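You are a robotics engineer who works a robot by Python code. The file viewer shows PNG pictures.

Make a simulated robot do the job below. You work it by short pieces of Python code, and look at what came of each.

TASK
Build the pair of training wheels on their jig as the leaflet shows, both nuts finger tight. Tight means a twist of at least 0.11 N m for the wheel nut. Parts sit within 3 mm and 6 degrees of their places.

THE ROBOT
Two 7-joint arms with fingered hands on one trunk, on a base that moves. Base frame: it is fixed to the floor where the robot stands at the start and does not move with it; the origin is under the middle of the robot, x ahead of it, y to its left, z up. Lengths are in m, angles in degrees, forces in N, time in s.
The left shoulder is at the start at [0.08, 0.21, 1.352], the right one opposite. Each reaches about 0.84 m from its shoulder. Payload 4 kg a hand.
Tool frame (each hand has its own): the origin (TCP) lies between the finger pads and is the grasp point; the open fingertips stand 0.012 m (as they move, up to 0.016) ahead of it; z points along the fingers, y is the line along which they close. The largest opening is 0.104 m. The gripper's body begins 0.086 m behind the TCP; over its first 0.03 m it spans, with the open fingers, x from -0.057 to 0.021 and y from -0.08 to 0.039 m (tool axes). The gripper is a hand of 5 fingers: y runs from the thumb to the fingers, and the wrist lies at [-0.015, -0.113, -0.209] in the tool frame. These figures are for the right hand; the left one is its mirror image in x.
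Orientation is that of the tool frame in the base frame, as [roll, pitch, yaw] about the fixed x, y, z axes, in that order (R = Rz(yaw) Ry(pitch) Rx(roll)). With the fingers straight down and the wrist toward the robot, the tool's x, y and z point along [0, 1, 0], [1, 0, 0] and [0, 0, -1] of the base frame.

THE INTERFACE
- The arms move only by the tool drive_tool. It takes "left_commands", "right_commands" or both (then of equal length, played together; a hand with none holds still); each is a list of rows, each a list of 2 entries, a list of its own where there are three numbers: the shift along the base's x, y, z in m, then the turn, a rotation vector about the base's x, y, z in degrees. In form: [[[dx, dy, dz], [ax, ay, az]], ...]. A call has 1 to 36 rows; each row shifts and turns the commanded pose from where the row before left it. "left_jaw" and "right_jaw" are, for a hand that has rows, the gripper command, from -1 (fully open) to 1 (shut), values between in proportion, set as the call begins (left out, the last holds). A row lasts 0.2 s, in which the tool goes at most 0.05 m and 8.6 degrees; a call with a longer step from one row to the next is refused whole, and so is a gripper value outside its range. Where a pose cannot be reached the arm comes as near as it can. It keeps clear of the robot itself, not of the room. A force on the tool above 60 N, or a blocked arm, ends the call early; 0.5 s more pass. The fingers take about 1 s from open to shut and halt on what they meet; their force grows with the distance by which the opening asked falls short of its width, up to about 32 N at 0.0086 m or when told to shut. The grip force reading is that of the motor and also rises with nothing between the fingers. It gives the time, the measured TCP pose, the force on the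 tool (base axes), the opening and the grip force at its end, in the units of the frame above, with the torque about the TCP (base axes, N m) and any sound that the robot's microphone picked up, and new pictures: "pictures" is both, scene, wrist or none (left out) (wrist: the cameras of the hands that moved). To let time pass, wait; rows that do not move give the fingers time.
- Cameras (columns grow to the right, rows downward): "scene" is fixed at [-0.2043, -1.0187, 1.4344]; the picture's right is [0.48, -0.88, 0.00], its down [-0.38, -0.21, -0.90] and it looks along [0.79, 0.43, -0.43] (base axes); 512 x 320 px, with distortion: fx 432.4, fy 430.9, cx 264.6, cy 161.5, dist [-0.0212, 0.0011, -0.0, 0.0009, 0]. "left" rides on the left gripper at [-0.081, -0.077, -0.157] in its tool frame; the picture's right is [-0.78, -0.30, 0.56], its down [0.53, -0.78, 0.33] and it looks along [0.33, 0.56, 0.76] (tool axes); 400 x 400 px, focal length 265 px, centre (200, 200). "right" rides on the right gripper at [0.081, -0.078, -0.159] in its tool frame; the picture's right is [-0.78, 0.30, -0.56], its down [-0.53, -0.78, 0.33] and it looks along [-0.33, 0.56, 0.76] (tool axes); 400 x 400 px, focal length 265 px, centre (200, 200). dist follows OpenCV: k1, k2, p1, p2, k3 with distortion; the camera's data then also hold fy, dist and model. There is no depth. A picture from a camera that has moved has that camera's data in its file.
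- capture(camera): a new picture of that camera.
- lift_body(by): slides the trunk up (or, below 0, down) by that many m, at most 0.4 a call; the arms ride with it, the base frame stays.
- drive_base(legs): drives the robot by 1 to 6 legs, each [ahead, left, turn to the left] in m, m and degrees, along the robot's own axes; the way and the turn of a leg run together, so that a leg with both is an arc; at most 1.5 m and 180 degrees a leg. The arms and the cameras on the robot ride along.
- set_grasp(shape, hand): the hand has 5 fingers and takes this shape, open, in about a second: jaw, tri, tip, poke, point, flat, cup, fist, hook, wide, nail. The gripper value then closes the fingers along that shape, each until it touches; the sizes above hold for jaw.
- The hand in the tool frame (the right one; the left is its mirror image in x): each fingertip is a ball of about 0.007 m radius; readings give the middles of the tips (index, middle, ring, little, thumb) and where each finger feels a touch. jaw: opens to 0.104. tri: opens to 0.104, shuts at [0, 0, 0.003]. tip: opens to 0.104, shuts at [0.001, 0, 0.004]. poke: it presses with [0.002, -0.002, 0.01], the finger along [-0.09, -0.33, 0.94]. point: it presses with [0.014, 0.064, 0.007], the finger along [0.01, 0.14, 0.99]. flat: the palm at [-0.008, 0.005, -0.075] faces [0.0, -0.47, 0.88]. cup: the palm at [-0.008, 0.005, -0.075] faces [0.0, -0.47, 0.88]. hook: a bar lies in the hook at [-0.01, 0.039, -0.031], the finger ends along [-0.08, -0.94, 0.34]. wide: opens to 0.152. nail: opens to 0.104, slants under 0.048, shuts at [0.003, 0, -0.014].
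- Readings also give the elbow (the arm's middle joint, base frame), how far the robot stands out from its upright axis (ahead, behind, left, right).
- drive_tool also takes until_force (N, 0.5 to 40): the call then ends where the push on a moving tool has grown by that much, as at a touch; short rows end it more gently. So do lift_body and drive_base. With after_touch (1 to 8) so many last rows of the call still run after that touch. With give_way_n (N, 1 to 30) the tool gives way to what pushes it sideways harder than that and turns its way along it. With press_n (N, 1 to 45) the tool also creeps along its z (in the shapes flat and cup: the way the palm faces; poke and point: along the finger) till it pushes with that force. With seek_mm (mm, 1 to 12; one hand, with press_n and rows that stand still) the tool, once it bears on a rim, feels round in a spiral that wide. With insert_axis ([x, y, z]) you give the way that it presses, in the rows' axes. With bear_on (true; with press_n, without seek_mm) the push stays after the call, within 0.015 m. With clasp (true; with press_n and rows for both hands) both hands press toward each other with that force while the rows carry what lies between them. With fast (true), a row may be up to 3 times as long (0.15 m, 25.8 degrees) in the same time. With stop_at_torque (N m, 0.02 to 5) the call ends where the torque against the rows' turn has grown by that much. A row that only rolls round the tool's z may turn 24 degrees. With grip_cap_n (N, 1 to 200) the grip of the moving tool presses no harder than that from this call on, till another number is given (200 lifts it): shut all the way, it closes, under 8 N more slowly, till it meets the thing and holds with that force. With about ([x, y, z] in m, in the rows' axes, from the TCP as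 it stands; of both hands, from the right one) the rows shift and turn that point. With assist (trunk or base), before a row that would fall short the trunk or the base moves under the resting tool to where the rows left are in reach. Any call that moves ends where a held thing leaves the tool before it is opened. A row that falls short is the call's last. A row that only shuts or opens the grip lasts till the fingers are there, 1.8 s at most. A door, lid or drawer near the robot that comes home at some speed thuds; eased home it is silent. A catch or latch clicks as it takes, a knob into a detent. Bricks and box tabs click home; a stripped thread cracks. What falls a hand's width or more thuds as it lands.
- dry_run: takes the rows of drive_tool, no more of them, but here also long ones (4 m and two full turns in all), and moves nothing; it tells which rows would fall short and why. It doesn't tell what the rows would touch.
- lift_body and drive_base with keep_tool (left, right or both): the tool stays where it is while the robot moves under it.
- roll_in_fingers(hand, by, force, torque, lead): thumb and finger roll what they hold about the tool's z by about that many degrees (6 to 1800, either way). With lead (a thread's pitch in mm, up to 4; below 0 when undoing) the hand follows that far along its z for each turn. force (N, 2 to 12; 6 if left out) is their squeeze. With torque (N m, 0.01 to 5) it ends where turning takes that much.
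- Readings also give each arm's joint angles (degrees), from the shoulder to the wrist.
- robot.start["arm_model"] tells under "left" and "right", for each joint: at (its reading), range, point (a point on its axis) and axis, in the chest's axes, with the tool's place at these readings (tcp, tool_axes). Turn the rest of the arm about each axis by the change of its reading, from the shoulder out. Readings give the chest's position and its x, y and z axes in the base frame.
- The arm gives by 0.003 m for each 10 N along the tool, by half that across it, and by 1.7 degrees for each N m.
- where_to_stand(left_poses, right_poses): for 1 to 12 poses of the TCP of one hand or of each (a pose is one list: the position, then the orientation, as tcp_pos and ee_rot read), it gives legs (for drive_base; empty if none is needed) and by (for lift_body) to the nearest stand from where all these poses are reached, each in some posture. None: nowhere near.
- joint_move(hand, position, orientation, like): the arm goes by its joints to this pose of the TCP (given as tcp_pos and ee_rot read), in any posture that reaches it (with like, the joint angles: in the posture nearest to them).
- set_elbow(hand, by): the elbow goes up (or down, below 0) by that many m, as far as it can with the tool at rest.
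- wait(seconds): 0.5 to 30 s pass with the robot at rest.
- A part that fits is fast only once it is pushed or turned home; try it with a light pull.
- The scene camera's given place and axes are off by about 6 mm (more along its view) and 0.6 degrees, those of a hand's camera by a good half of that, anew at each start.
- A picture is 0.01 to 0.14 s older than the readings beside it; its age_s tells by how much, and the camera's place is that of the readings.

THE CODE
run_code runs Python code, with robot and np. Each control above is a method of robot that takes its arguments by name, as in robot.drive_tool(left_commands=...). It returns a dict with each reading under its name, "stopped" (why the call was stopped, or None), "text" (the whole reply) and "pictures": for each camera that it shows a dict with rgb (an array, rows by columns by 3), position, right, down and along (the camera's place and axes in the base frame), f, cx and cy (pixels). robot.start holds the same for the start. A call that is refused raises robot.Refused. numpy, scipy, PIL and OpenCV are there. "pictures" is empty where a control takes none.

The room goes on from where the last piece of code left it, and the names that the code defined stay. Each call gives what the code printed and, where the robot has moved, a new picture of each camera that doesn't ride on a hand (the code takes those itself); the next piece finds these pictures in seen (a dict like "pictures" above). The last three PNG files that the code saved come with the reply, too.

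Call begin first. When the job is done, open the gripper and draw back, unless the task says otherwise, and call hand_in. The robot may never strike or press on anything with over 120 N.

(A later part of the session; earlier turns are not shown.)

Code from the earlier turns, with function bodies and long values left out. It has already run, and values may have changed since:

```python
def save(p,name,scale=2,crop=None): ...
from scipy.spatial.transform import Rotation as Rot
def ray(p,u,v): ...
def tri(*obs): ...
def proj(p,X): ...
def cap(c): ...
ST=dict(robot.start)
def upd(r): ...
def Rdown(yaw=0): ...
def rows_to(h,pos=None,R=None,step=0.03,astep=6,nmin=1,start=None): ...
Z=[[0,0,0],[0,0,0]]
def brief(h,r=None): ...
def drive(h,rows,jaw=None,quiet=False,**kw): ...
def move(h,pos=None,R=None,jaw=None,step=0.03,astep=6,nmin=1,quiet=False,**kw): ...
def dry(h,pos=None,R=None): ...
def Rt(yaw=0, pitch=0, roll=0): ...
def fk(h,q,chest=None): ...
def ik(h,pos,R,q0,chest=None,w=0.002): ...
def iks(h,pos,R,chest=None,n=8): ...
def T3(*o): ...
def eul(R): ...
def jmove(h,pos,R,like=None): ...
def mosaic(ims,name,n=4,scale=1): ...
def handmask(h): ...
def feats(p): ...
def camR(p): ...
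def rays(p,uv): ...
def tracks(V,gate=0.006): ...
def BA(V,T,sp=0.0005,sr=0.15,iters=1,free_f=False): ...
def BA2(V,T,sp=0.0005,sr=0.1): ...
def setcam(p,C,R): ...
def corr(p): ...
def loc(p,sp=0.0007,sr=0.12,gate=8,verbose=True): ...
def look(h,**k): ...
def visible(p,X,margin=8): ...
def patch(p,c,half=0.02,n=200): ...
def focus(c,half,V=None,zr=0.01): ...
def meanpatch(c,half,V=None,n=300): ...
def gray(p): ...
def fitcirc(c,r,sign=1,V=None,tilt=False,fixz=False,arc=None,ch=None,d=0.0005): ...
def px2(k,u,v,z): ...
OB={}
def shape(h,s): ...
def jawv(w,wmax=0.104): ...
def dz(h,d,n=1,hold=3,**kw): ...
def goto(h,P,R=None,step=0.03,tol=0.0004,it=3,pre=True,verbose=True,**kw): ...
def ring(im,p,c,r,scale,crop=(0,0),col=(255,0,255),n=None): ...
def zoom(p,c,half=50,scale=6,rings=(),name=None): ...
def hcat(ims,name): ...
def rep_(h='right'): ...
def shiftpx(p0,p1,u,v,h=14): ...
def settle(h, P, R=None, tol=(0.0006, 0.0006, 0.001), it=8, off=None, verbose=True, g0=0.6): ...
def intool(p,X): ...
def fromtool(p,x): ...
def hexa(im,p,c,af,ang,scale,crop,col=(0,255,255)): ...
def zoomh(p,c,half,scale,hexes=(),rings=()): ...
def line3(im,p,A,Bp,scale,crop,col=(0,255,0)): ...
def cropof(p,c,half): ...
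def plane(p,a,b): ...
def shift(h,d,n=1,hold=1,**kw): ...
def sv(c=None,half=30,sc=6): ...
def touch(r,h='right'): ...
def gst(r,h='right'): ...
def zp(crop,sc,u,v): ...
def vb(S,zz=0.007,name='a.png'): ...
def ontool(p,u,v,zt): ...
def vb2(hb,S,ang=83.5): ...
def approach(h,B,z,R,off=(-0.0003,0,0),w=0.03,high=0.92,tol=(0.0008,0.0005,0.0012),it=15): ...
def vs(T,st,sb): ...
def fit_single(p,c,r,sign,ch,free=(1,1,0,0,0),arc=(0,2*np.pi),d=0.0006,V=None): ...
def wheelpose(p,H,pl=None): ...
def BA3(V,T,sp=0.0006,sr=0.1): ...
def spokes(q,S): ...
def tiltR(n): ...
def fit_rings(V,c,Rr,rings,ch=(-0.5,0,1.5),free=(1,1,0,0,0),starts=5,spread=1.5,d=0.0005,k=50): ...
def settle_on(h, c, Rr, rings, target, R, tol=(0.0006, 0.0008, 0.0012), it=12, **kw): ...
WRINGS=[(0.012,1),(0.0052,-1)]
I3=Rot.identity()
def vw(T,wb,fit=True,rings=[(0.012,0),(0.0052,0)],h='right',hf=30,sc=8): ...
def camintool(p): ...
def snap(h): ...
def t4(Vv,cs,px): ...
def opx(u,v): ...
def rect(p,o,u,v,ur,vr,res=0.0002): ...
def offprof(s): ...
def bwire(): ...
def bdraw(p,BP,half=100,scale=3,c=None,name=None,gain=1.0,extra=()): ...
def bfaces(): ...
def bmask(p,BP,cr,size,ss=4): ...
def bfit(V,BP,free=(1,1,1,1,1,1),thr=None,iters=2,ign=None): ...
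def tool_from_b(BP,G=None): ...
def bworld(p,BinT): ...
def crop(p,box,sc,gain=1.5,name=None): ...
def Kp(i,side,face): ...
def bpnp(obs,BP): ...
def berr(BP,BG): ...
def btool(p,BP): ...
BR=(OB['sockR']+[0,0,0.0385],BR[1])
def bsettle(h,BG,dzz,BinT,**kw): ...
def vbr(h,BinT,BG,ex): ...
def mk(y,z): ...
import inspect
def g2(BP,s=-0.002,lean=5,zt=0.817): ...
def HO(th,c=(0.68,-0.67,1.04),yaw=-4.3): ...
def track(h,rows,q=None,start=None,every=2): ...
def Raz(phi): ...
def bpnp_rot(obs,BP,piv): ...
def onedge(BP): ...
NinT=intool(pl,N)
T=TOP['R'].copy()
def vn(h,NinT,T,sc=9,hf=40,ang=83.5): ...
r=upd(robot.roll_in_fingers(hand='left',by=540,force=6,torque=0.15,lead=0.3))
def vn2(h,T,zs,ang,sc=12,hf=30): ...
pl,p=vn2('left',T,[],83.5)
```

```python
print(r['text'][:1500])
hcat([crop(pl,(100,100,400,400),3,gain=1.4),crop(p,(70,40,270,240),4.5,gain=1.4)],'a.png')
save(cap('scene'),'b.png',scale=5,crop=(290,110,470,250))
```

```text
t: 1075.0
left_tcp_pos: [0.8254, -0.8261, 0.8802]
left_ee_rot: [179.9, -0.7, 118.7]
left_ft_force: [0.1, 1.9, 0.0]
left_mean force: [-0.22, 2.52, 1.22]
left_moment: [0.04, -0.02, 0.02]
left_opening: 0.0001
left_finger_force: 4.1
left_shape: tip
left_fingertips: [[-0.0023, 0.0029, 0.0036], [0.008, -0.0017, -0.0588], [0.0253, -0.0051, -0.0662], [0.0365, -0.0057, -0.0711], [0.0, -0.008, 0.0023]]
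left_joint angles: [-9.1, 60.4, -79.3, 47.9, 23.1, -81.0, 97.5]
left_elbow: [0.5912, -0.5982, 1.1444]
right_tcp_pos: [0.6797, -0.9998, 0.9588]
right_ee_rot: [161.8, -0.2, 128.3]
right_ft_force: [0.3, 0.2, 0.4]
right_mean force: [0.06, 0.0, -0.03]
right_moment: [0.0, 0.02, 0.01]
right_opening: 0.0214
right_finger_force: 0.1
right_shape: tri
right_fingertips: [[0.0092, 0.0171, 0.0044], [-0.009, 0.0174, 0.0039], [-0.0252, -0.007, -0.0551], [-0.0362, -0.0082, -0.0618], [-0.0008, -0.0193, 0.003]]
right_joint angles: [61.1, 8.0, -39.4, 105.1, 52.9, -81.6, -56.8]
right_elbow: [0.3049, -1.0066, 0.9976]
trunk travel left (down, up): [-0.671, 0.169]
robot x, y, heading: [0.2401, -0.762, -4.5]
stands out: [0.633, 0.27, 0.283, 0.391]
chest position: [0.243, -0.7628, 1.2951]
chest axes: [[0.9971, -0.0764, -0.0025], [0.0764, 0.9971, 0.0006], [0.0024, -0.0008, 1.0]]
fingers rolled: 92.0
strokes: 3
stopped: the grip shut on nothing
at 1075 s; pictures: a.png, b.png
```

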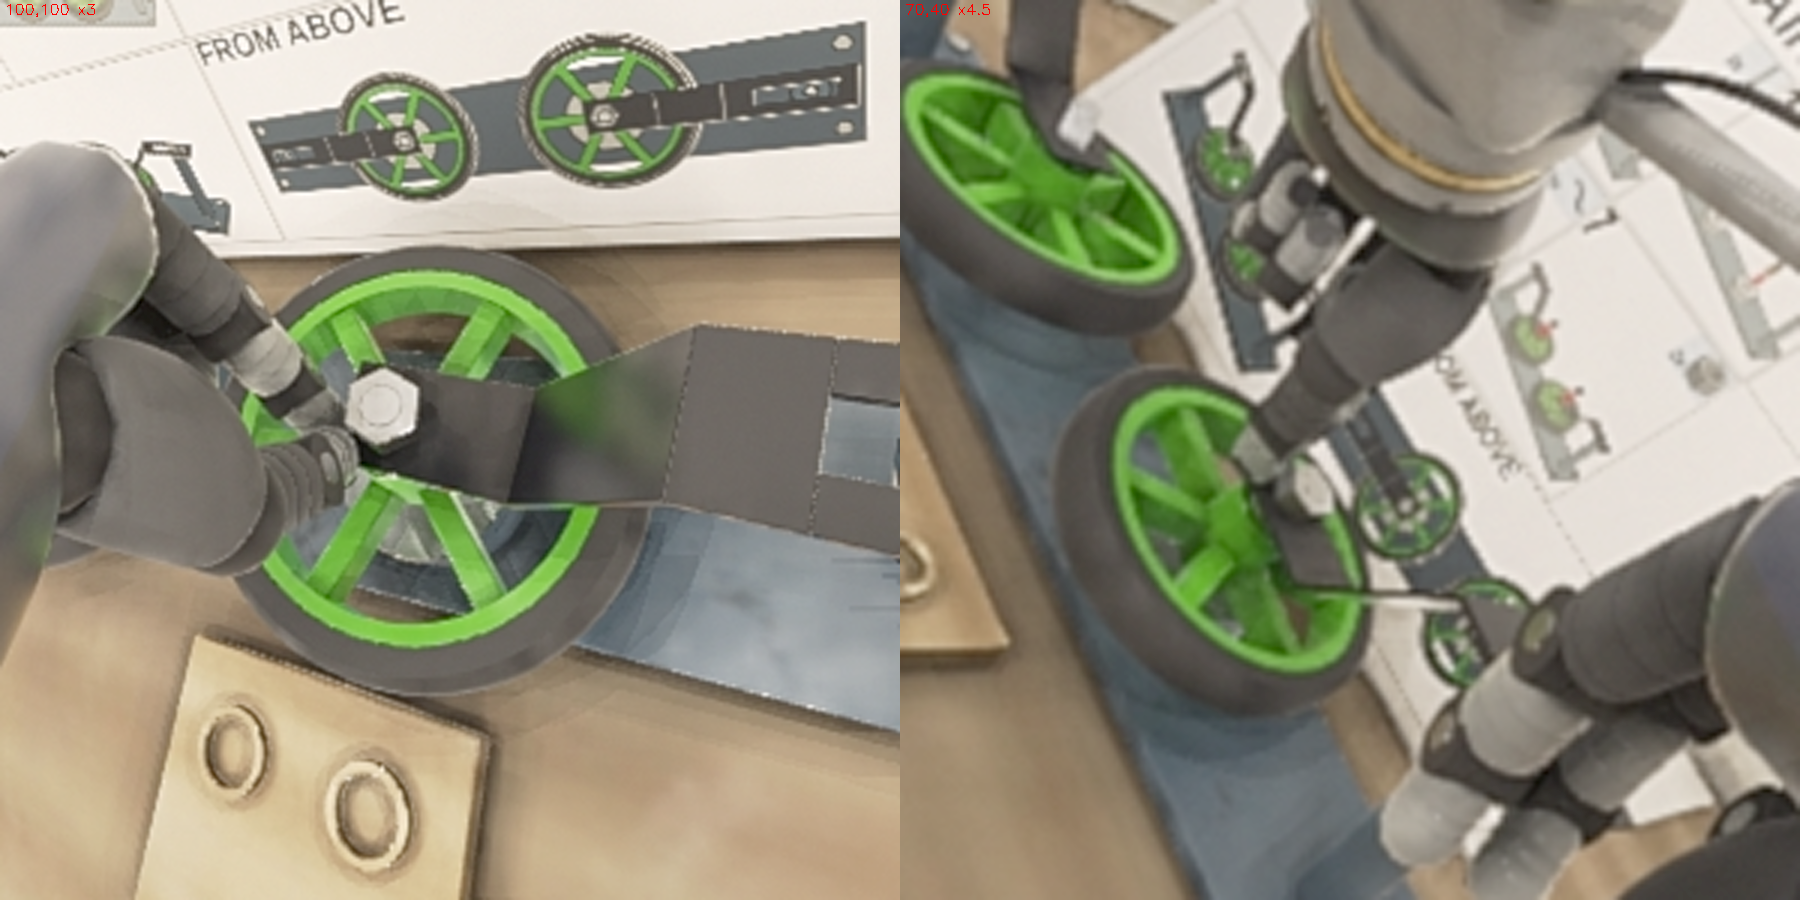

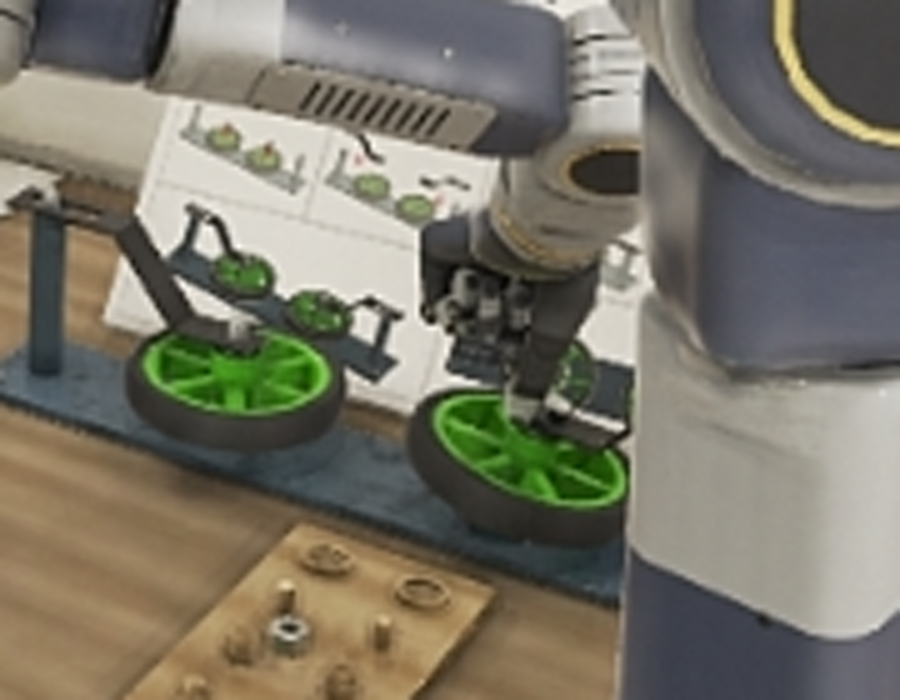

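```python
r=shift('left',[0.001,0.008,0.0005],8,hold=3);gst(r,'left')
pl=look('left');p=look('right');im0=[crop(pl,(130,130,330,330),3,gain=1.4),crop(p,(100,80,220,200),5,gain=1.4)]
r=shift('left',[0.001,0.010,0.001],8,hold=3);gst(r,'left')
pl=look('left');p=look('right');im1=[crop(pl,(130,130,330,330),3,gain=1.4),crop(p,(100,80,220,200),5,gain=1.4)]
hcat(im0,'a.png');hcat(im1,'b.png')
```

```text
left t=1077.5 pos [ 0.8268 -0.8182  0.8826] rot [179.9, -0.6, 118.7] F [-0.1, 0.5, -0.3] M [0.02, -0.01, 0.0] open 0.0001 grip 7.5
   > left_mean force: [0.19, 0.08, -0.08]
   > right_mean force: [-0.37, -0.02, -0.1]
   > left joints allow a turn about the tool's z of: [130.0, -40.0]
  t 1077.5 open 0.0001 grip 7.5 tips [-0.0026, 0.0026, 0.0037] [-0.0007, -0.0071, 0.0033] [] ['left_mean force: [0.19, 0.08, -0.08]']
loc left: 69/128 inl, shift mm [ 0.68  0.09 -0.07] rot [-0.11 -0.01 -0.04]
loc right: 74/86 inl, shift mm [0.28 0.53 0.33] rot [ 0.06 -0.06  0.06]
left t=1079.8 pos [ 0.8266 -0.8074  0.8819] rot [179.9, -0.6, 118.7] F [0.3, -0.4, -0.8] M [0.01, -0.01, 0.02] open 0.0001 grip 7.0
   > left_mean force: [0.22, -0.09, 0.02]
   > right_mean force: [0.14, 0.13, 0.27]
   > left joints allow a turn about the tool's z of: [140.0, -40.0]
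  t 1079.8 open 0.0001 grip 7.0 tips [-0.0026, 0.0026, 0.0037] [-0.0007, -0.0071, 0.0033] [] ['left_mean force: [0.22, -0.09, 0.02]']
loc left: 96/161 inl, shift mm [-0.21 -0.26 -0.84] rot [-0.08  0.02  0.01]
loc right: 88/97 inl, shift mm [0.62 0.57 0.37] rot [ 0.06 -0.05  0.07]
at 1080 s; pictures: scene, a.png, b.png
```

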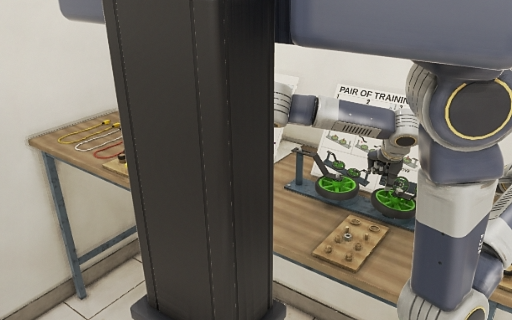

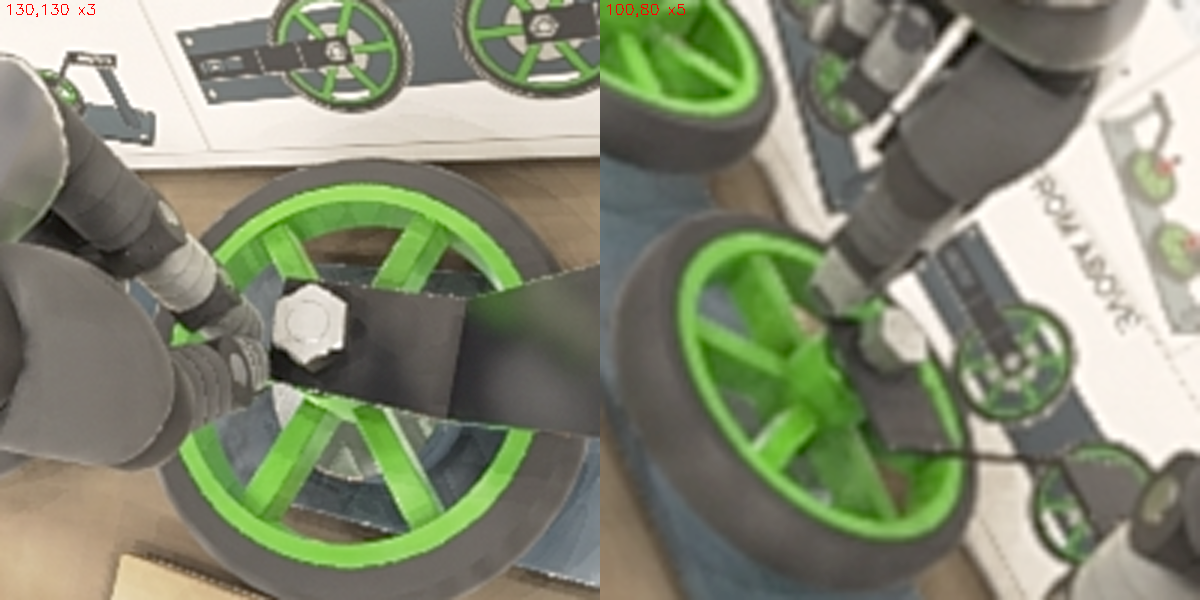

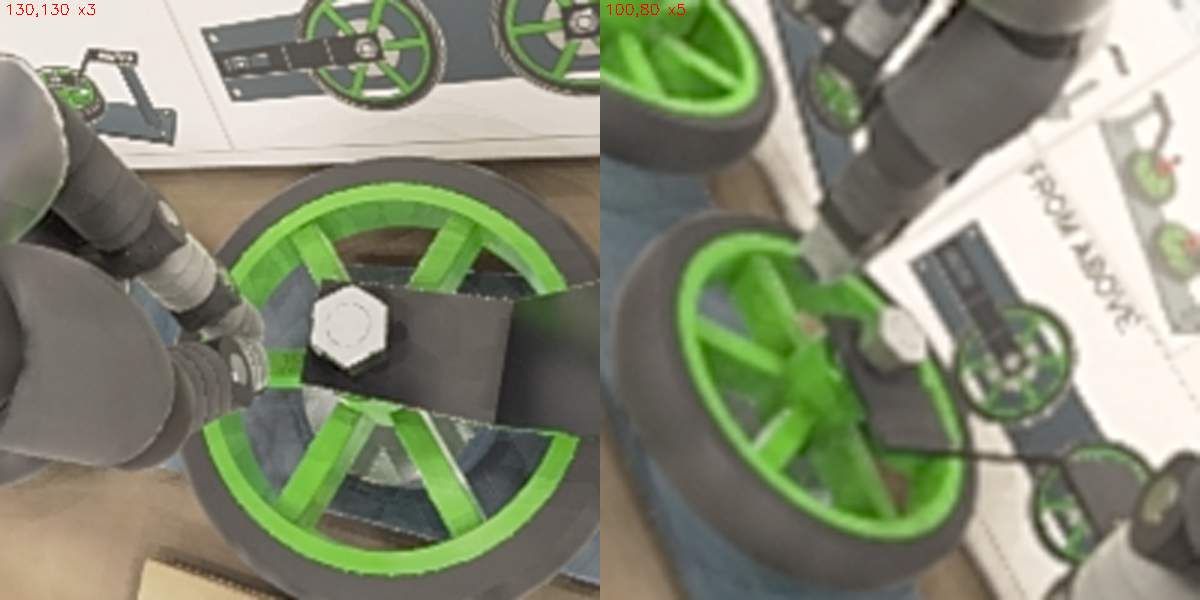

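```python
r=dz('left',0.05,4,hold=1,quiet=True)
Vt=[look('left')]
move('left',[0.78,-0.72,0.97],Rt(-10),quiet=True);Vt.append(look('left'))
move('left',[0.74,-0.70,0.96],Rt(-10,25),quiet=True);Vt.append(look('left'))
Vt.append(look('right'))
S=OB['sockR'];rg=[(T,0.005),(S+[0,0,0.037],0.012)]
mosaic([zoom(q,S+[0,0,0.03],100,4,rg) for q in Vt],'a.png',n=2)
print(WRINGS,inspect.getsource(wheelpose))
```

```text
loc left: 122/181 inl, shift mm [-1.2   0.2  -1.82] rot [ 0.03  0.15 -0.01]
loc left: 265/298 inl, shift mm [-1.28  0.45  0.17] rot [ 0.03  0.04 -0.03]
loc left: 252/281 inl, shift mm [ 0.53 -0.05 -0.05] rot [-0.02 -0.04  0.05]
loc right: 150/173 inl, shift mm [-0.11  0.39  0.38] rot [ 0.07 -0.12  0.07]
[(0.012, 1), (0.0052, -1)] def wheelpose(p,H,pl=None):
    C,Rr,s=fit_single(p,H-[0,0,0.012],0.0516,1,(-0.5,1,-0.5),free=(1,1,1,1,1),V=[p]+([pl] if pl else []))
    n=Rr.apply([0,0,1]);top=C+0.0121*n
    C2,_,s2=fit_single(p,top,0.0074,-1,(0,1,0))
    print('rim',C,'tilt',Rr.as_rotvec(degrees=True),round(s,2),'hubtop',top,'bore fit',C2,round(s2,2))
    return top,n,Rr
at 1085 s; pictures: scene, a.png
```

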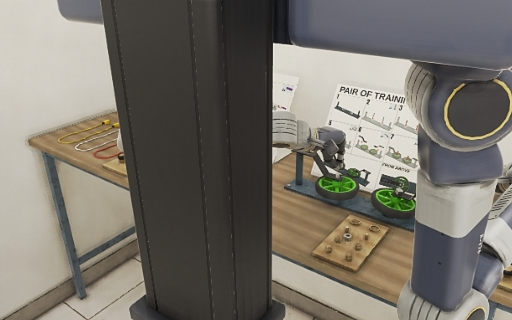

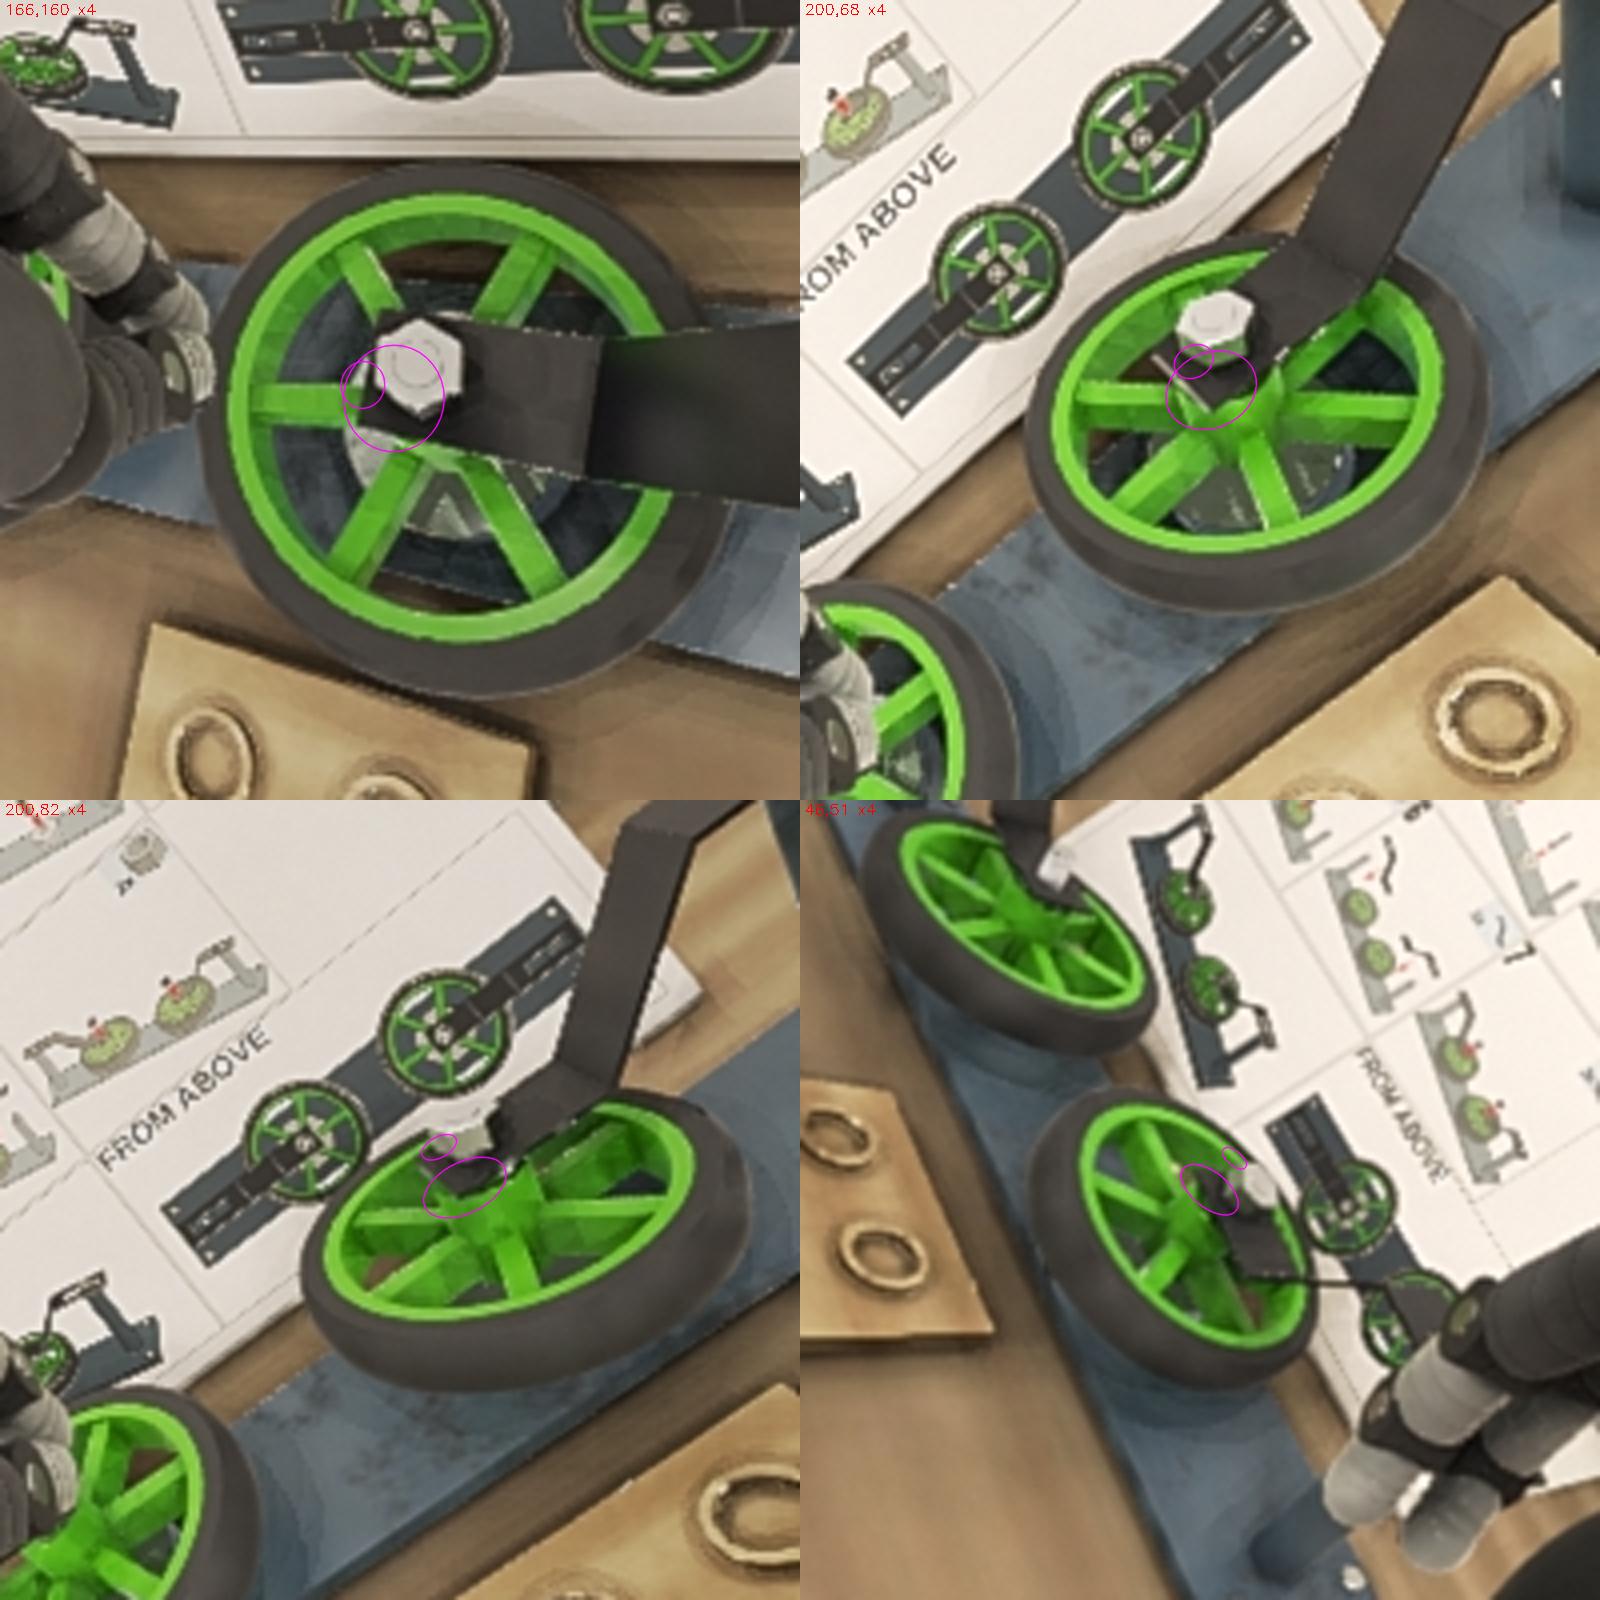

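```python
X,e=tri((Vt[0],*zp((166,160),4,416,361)),(Vt[1],*zp((200,68),4,413,320)),(Vt[2],*zp((200,82),4,458,323)),(Vt[3],*zp((46,51),4,458,390)));print((X-T)*1000,e)
n0=X-(S-[0,0,0.006]);n0/=np.linalg.norm(n0);R0w=Rot.from_rotvec(np.cross([0,0,1],n0))
C,Rw_,sc_=fit_rings(Vt,X-0.031*n0,R0w,[(0.0516,1)],ch=(-0.5,1,-0.5),free=(1,1,1,1,1),starts=3);nw=Rw_.apply([0,0,1])
print((C-S)*1000,nw,np.degrees(np.arccos(nw[2])),sc_,'axis at socket top z',(C-nw*(C[2]-S[2])/nw[2]-S)*1000,'nut along axis',(X-C)@nw)
SL=OB['sockL'];CL,RL_,sc_=fit_rings([Vt[3],VV_] if False else [Vt[3],p],SL+[0,0,0.023],I3,[(0.0516,1)],ch=(-0.5,1,-0.5),free=(1,1,1,1,1),starts=2);print((CL-SL)*1000,RL_.apply([0,0,1]),sc_)
mosaic([crop(q,(0,0,400,400),2,gain=1.3) for q in Vt],'a.png',n=2)
```

```text
[  6.0155 -11.5239  -3.0064] [0.000842223104966256, 0.0008866629195144678, 0.000837535792970178, 0.0007614574721023272]
[ 1.622  -5.3767 24.4047] [ 0.039  -0.1568  0.9869] 9.300755552647532 0.36808645725250244 axis at socket top z [ 0.6565 -1.4983  0.    ] nut along axis 0.027374964204212388
[-4.8075 -5.8876 25.1321] [-0.0108 -0.0048  0.9999] 0.21940173208713531
at 1085 s; pictures: a.png
```

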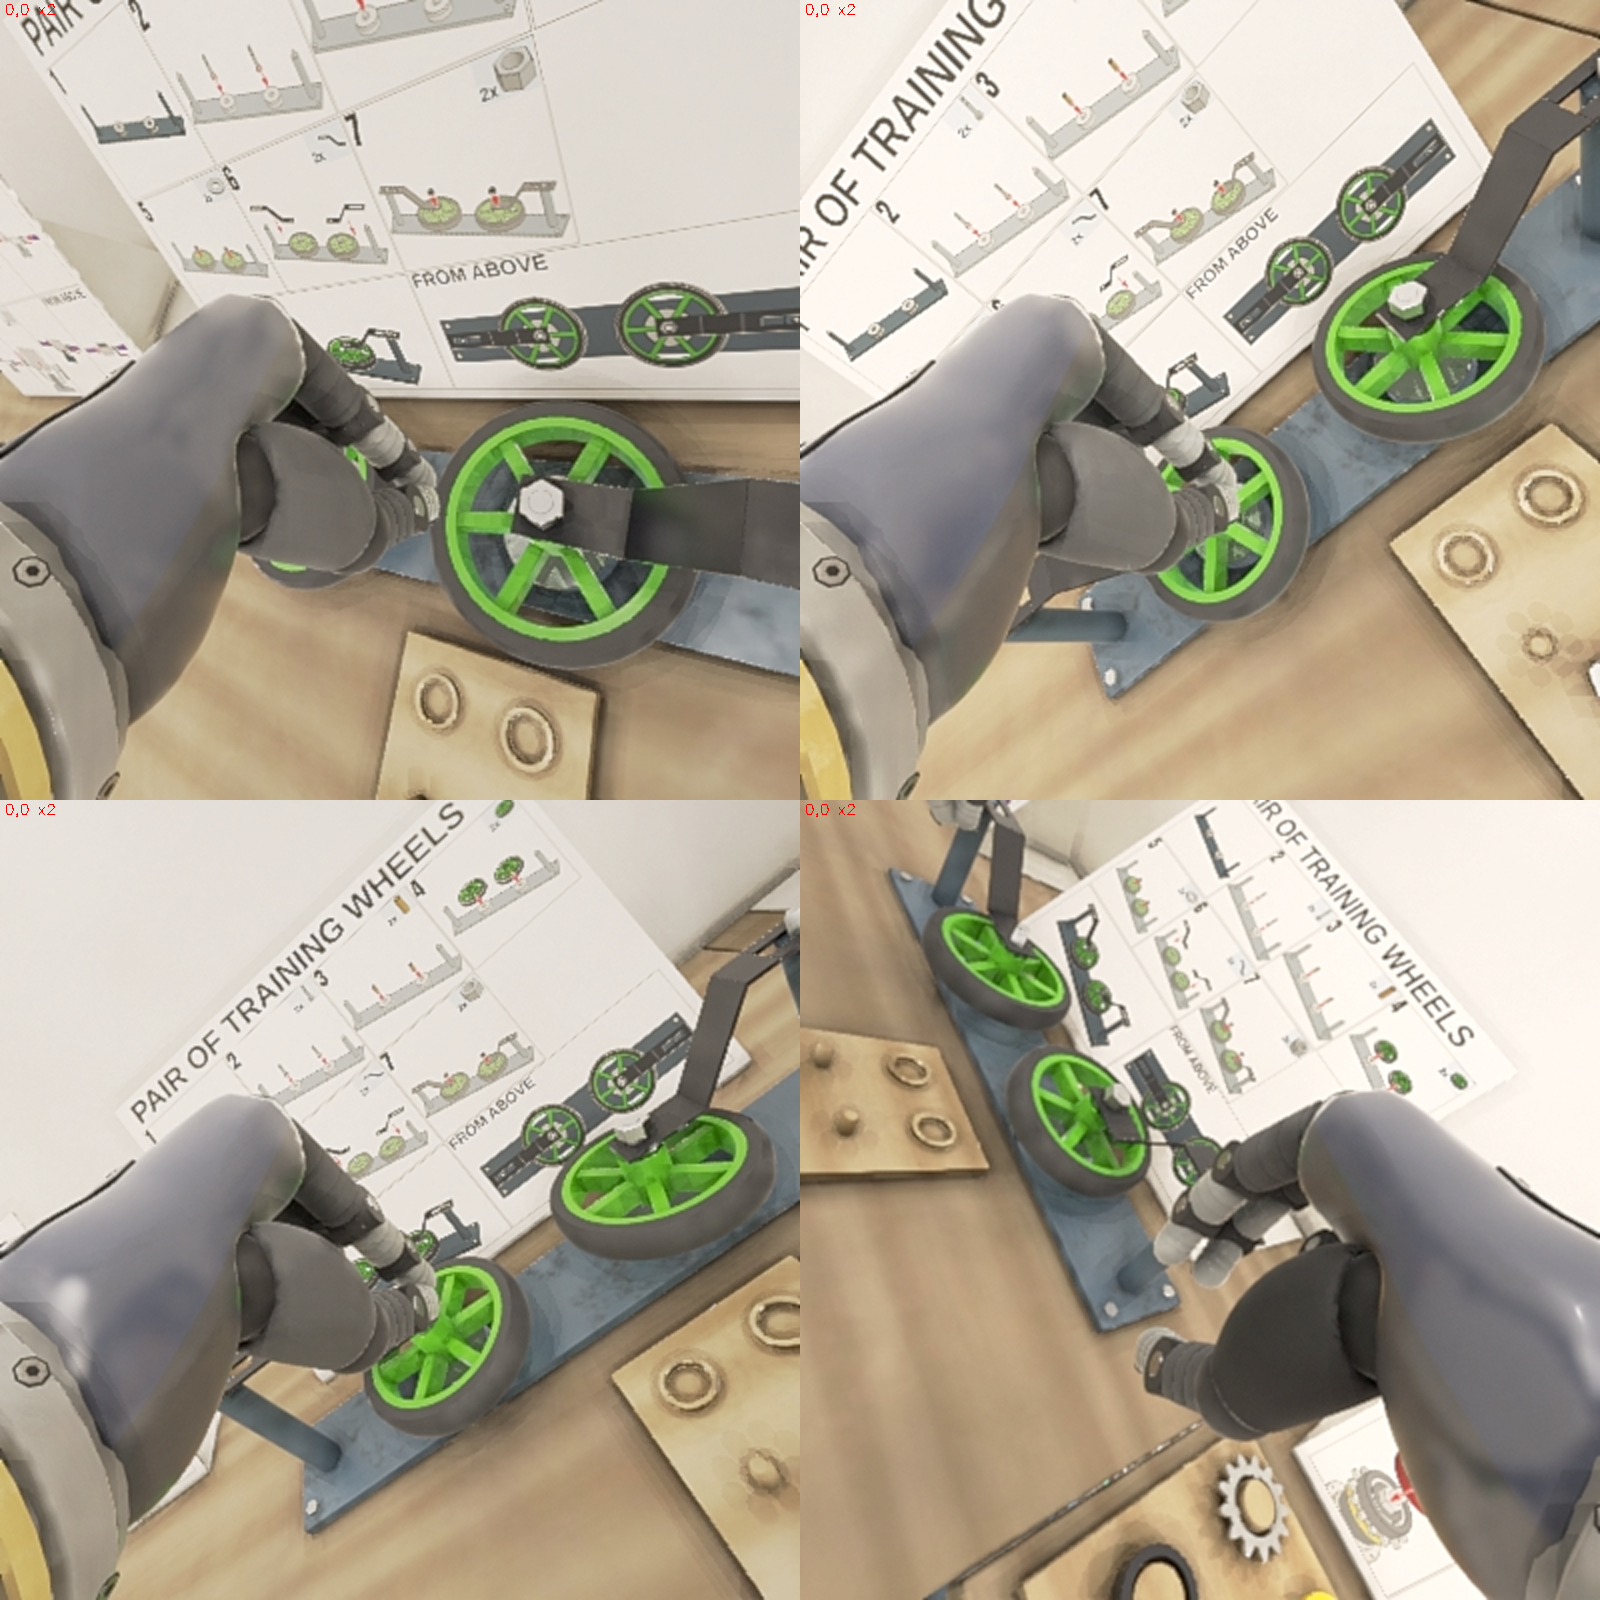

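```python
def zg(q,c,hf,sc,g=1.6,rings=()):
    im=zoom(q,c,hf,sc,rings);return np.clip(255*(im/255.)**(1/g),0,255).astype(np.uint8)
mosaic([zg(q,X-[0,0,0.006],28,14) for q in Vt],'a.png',n=2)
print([proj(q,X) for q in Vt])
```

```text
[array([270.5597, 249.5198]), array([302.29  , 148.2952]), array([314.7791, 161.9438]), array([159.9558, 147.6143])]
at 1085 s; pictures: a.png
```

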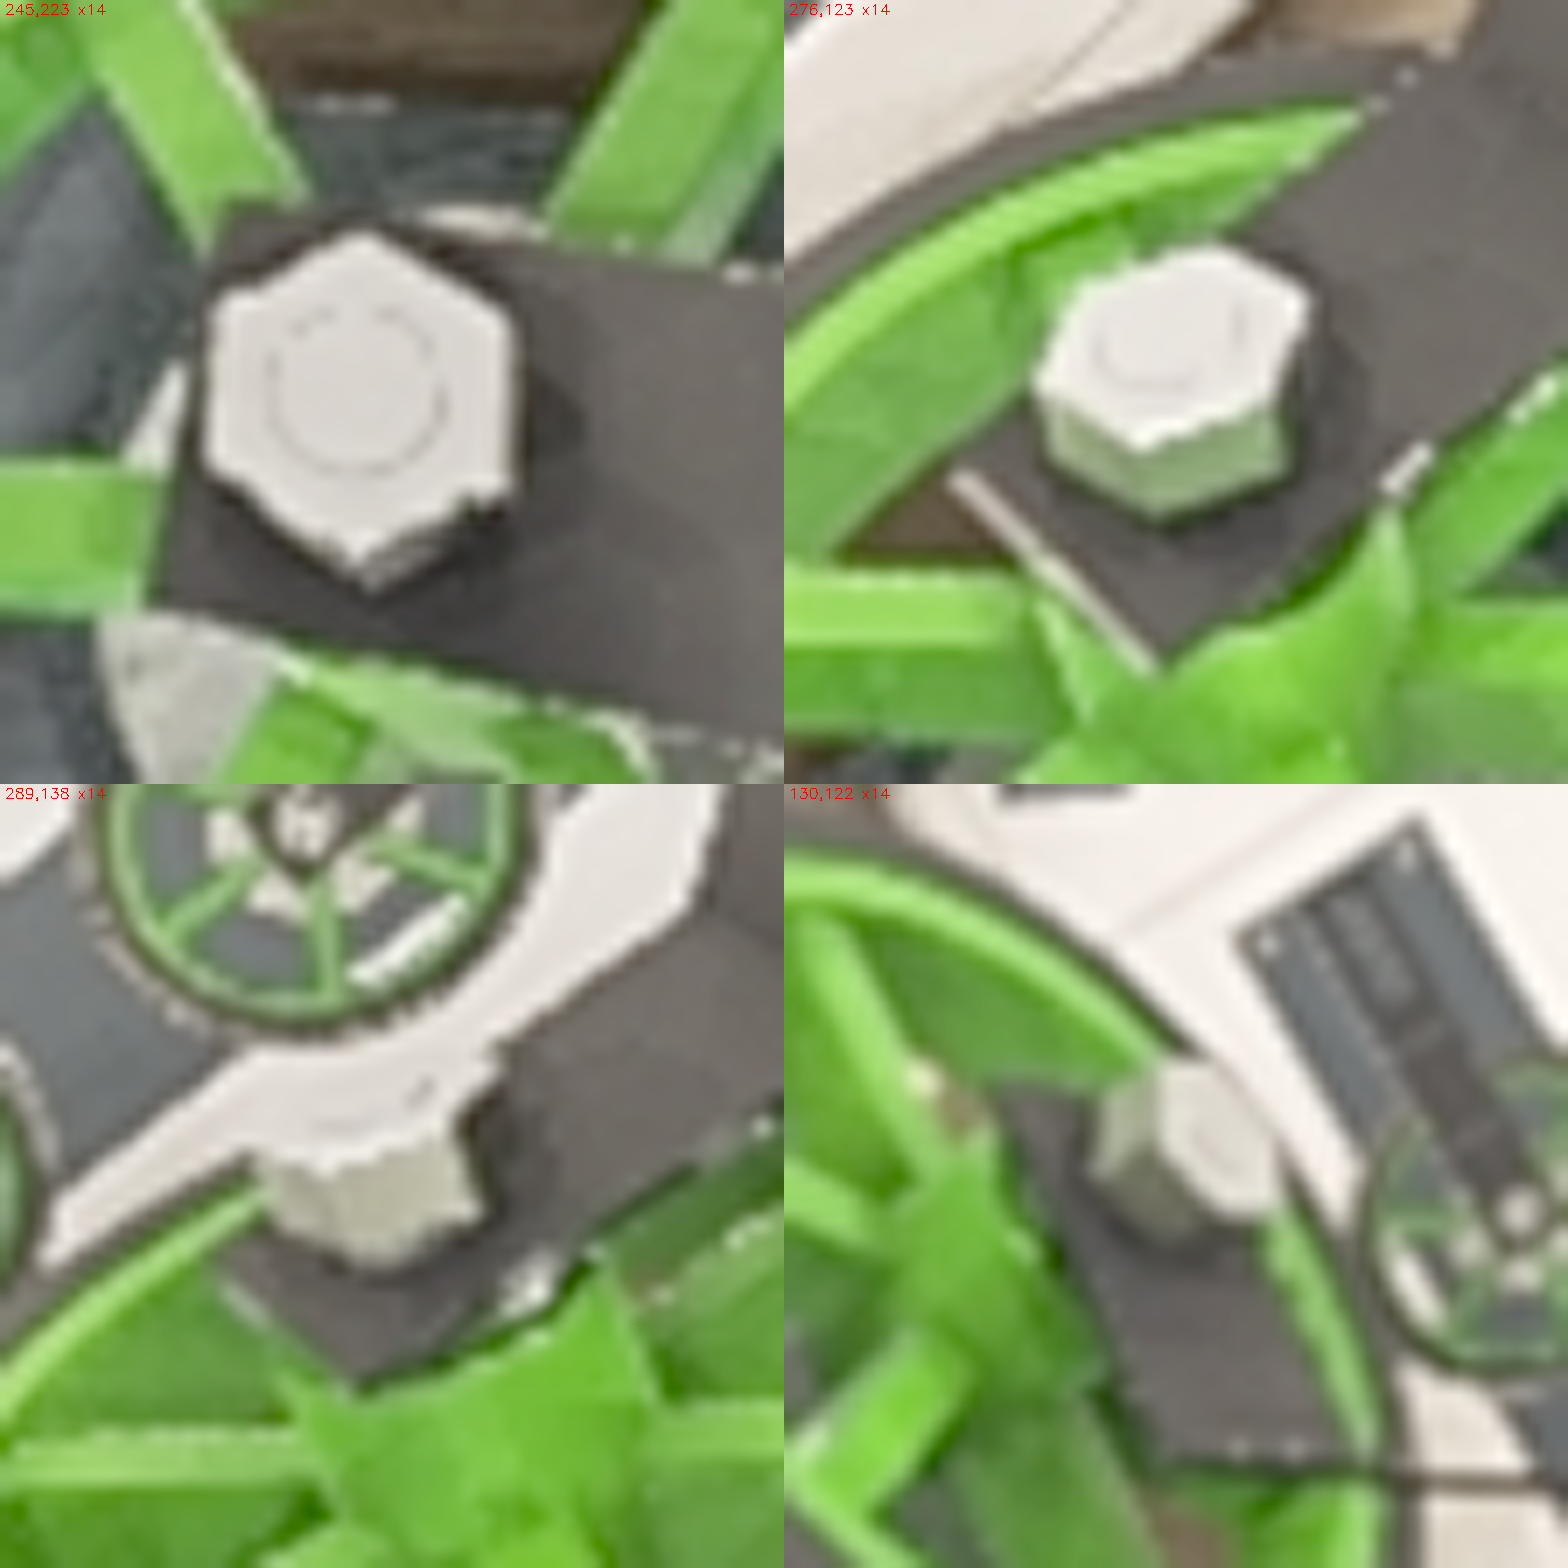

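```python
X,e=tri((Vt[0],*zp((245,223),14,357,390)),(Vt[1],*zp((276,123),14,388,335)),(Vt[2],*zp((289,138),14,372,308)),(Vt[3],*zp((130,122),14,441,356)));print((X-T)*1000,np.round(e,4))
print([q.get('dx') for q in Vt])
move('left',[0.70,-0.66,1.02],Rt(-10,10),quiet=True)
move('right',[0.835,-0.975,1.04],Rt(75,-5),quiet=True);Vt.append(look('right'))
move('right',[0.76,-0.93,1.0],Rt(30,0),quiet=True);Vt.append(look('right'))
hcat([bdraw(q,BR,100,4,gain=1.4) for q in Vt[-2:]],'a.png')
```

```text
[  4.7071 -12.7019   0.2695] [0.0004 0.0001 0.     0.0003]
[array([-1.2034,  0.202 , -1.8185,  0.0277,  0.149 , -0.0125]), array([-1.278 ,  0.4471,  0.1747,  0.0347,  0.0411, -0.0319]), array([ 0.5317, -0.0534, -0.053 , -0.0179, -0.0381,  0.0512]), array([-0.1077,  0.3903,  0.3812,  0.0654, -0.1173,  0.0657])]
loc right: 79/110 inl, shift mm [-0.36  0.49 -1.04] rot [0.02 0.11 0.14]
loc right: 253/307 inl, shift mm [ 0.81  0.09 -0.4 ] rot [ 0.09  0.01 -0.02]
at 1090 s; pictures: scene, a.png
```

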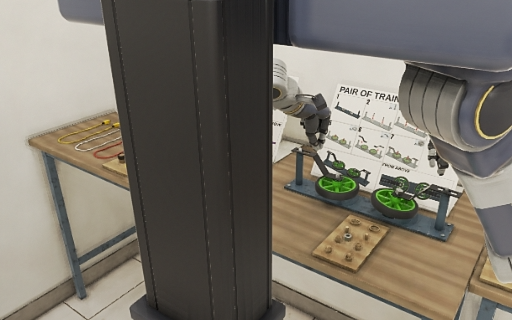

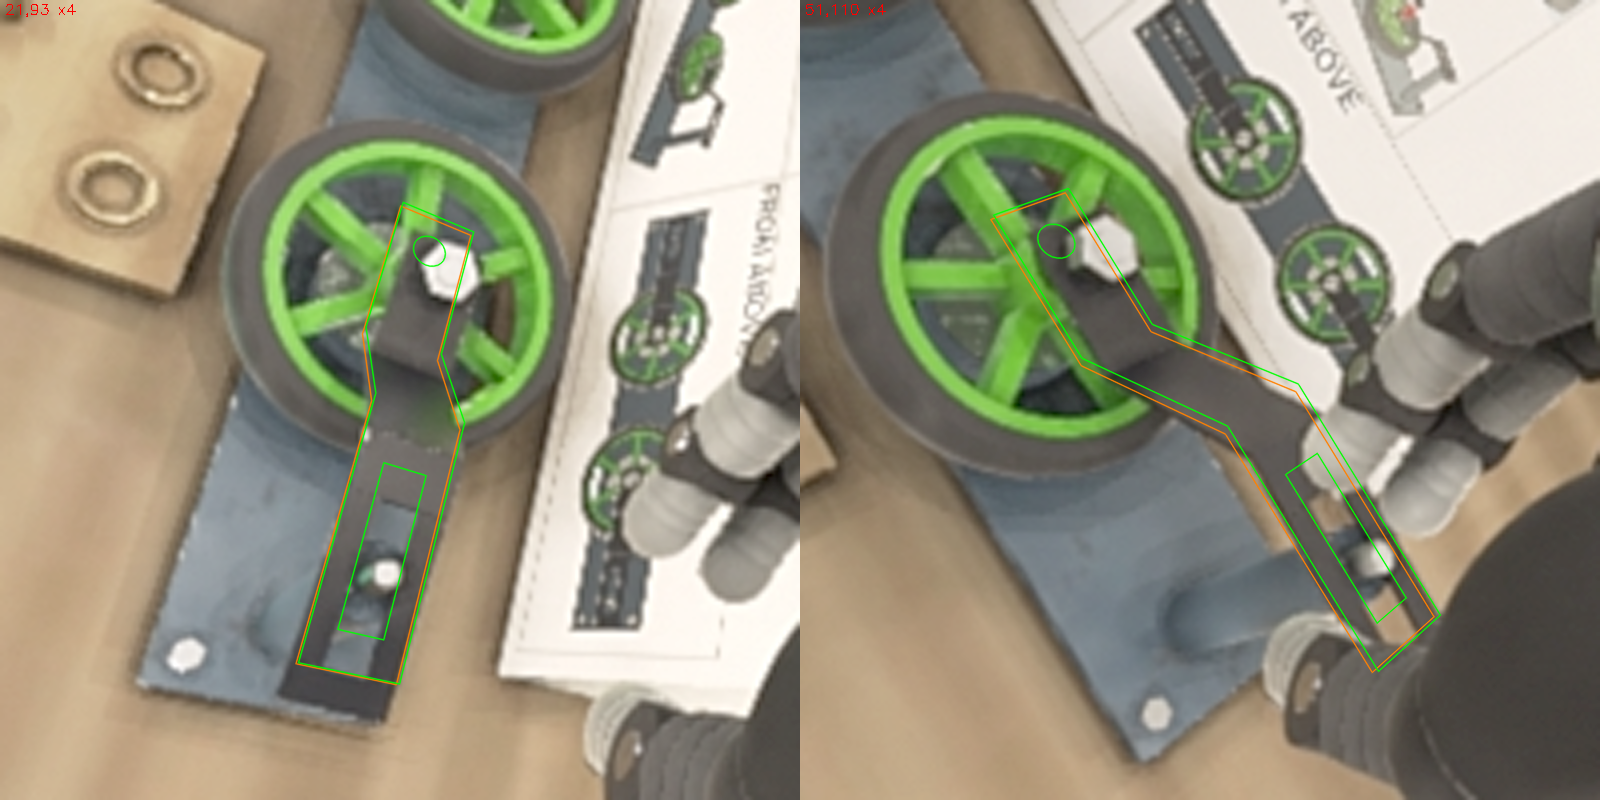

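```python
nb=X-(S-[0,0,0.006]);nb/=np.linalg.norm(nb);print(nb)
def onplane(q,u,v,c,n): o,d=ray(q,u,v);return o+d*((c-o)@n)/(d@n)
cs=[onplane(Vt[0],*zp((245,223),14,u,v),X-0.0005*nb,nb)-X for u,v in ((358,226),(514,322),(512,490),(357,564),(204,468),(211,303))]
print([(round(np.degrees(np.arctan2(c[1],c[0])),1),round(np.linalg.norm(c)*1000,1)) for c in cs])
move('right',[0.70,-1.02,1.02],Rt(45,10),quiet=True);move('right',[0.68,-1.0,0.96],Rt(45,18),quiet=True)
```

```text
[ 0.0762 -0.2056  0.9757]
[(np.float64(5.7), np.float64(10.3)), (np.float64(-60.7), np.float64(9.8)), (np.float64(-122.8), np.float64(10.2)), (np.float64(-179.9), np.float64(10.4)), (np.float64(119.7), np.float64(10.7)), (np.float64(61.9), np.float64(10.7))]
at 1093 s; pictures: scene
```

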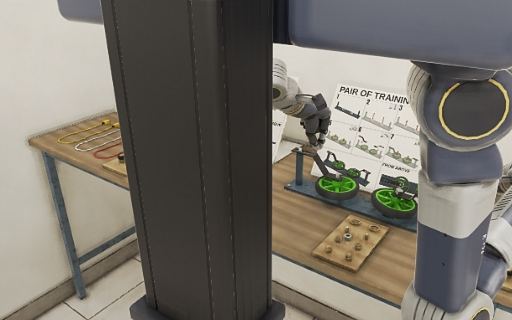

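```python
G=X-0.004*nb;Rg=Raz(30)
r=drive('left',[Z]*3,jaw=jawv(0.025),grip_cap_n=6,quiet=True)
move('left',[G[0]-0.02,G[1]+0.04,0.96],Rg,quiet=True);move('left',[G[0],G[1],0.915],Rg,step=0.015,quiet=True)
pl=settle('left',G+[0,0,0.025],Rg,tol=(0.0007,0.0007,0.002))
r=drive('left',[[[0,0,-0.003],[0,0,0]]]*7+[Z],until_force=3);gst(r,'left')
pl=look('left');p=look('right');print(intool(pl,G),ST['left_joint angles'])
hcat([zg(pl,G,40,9,1.3,[(X,0.005)]),zg(p,G,25,14.4,1.3,[(X,0.005)])],'b.png')
```

```text
settle left [ 0.8306 -0.8401  0.9023] [-0.   0.1  0. ] loc [[-1.3, 1.2, -12.1], [0.9, -1.6, -0.4], [0.1, -1.0, -1.2], [0.0, -0.9, -0.9], [0.1, -0.4, -0.6]]
left t=1103.3 pos [ 0.8314 -0.8401  0.8798] rot [179.8, 0.0, 120.0] F [-0.2, -0.4, -0.1] M [0.0, 0.01, -0.01] open 0.0257 grip 0.0
   > left joints allow a turn about the tool's z of: [130.0, -30.0]
  t 1103.3 open 0.0257 grip 0.0 tips [-0.0001, 0.0194, 0.004] [-0.0001, -0.0202, 0.0032] [] []
loc left: 59/126 inl, shift mm [-0.6  -0.51  0.03] rot [-0.02  0.1  -0.1 ]
loc right: 45/56 inl, shift mm [ 0.03  0.74 -0.02] rot [ 0.09  0.06 -0.02]
[-0.0007  0.0003  0.0033] [-13.7, 59.5, -72.2, 42.6, 18.9, -80.3, 96.3]
at 1103 s; pictures: scene, b.png
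```

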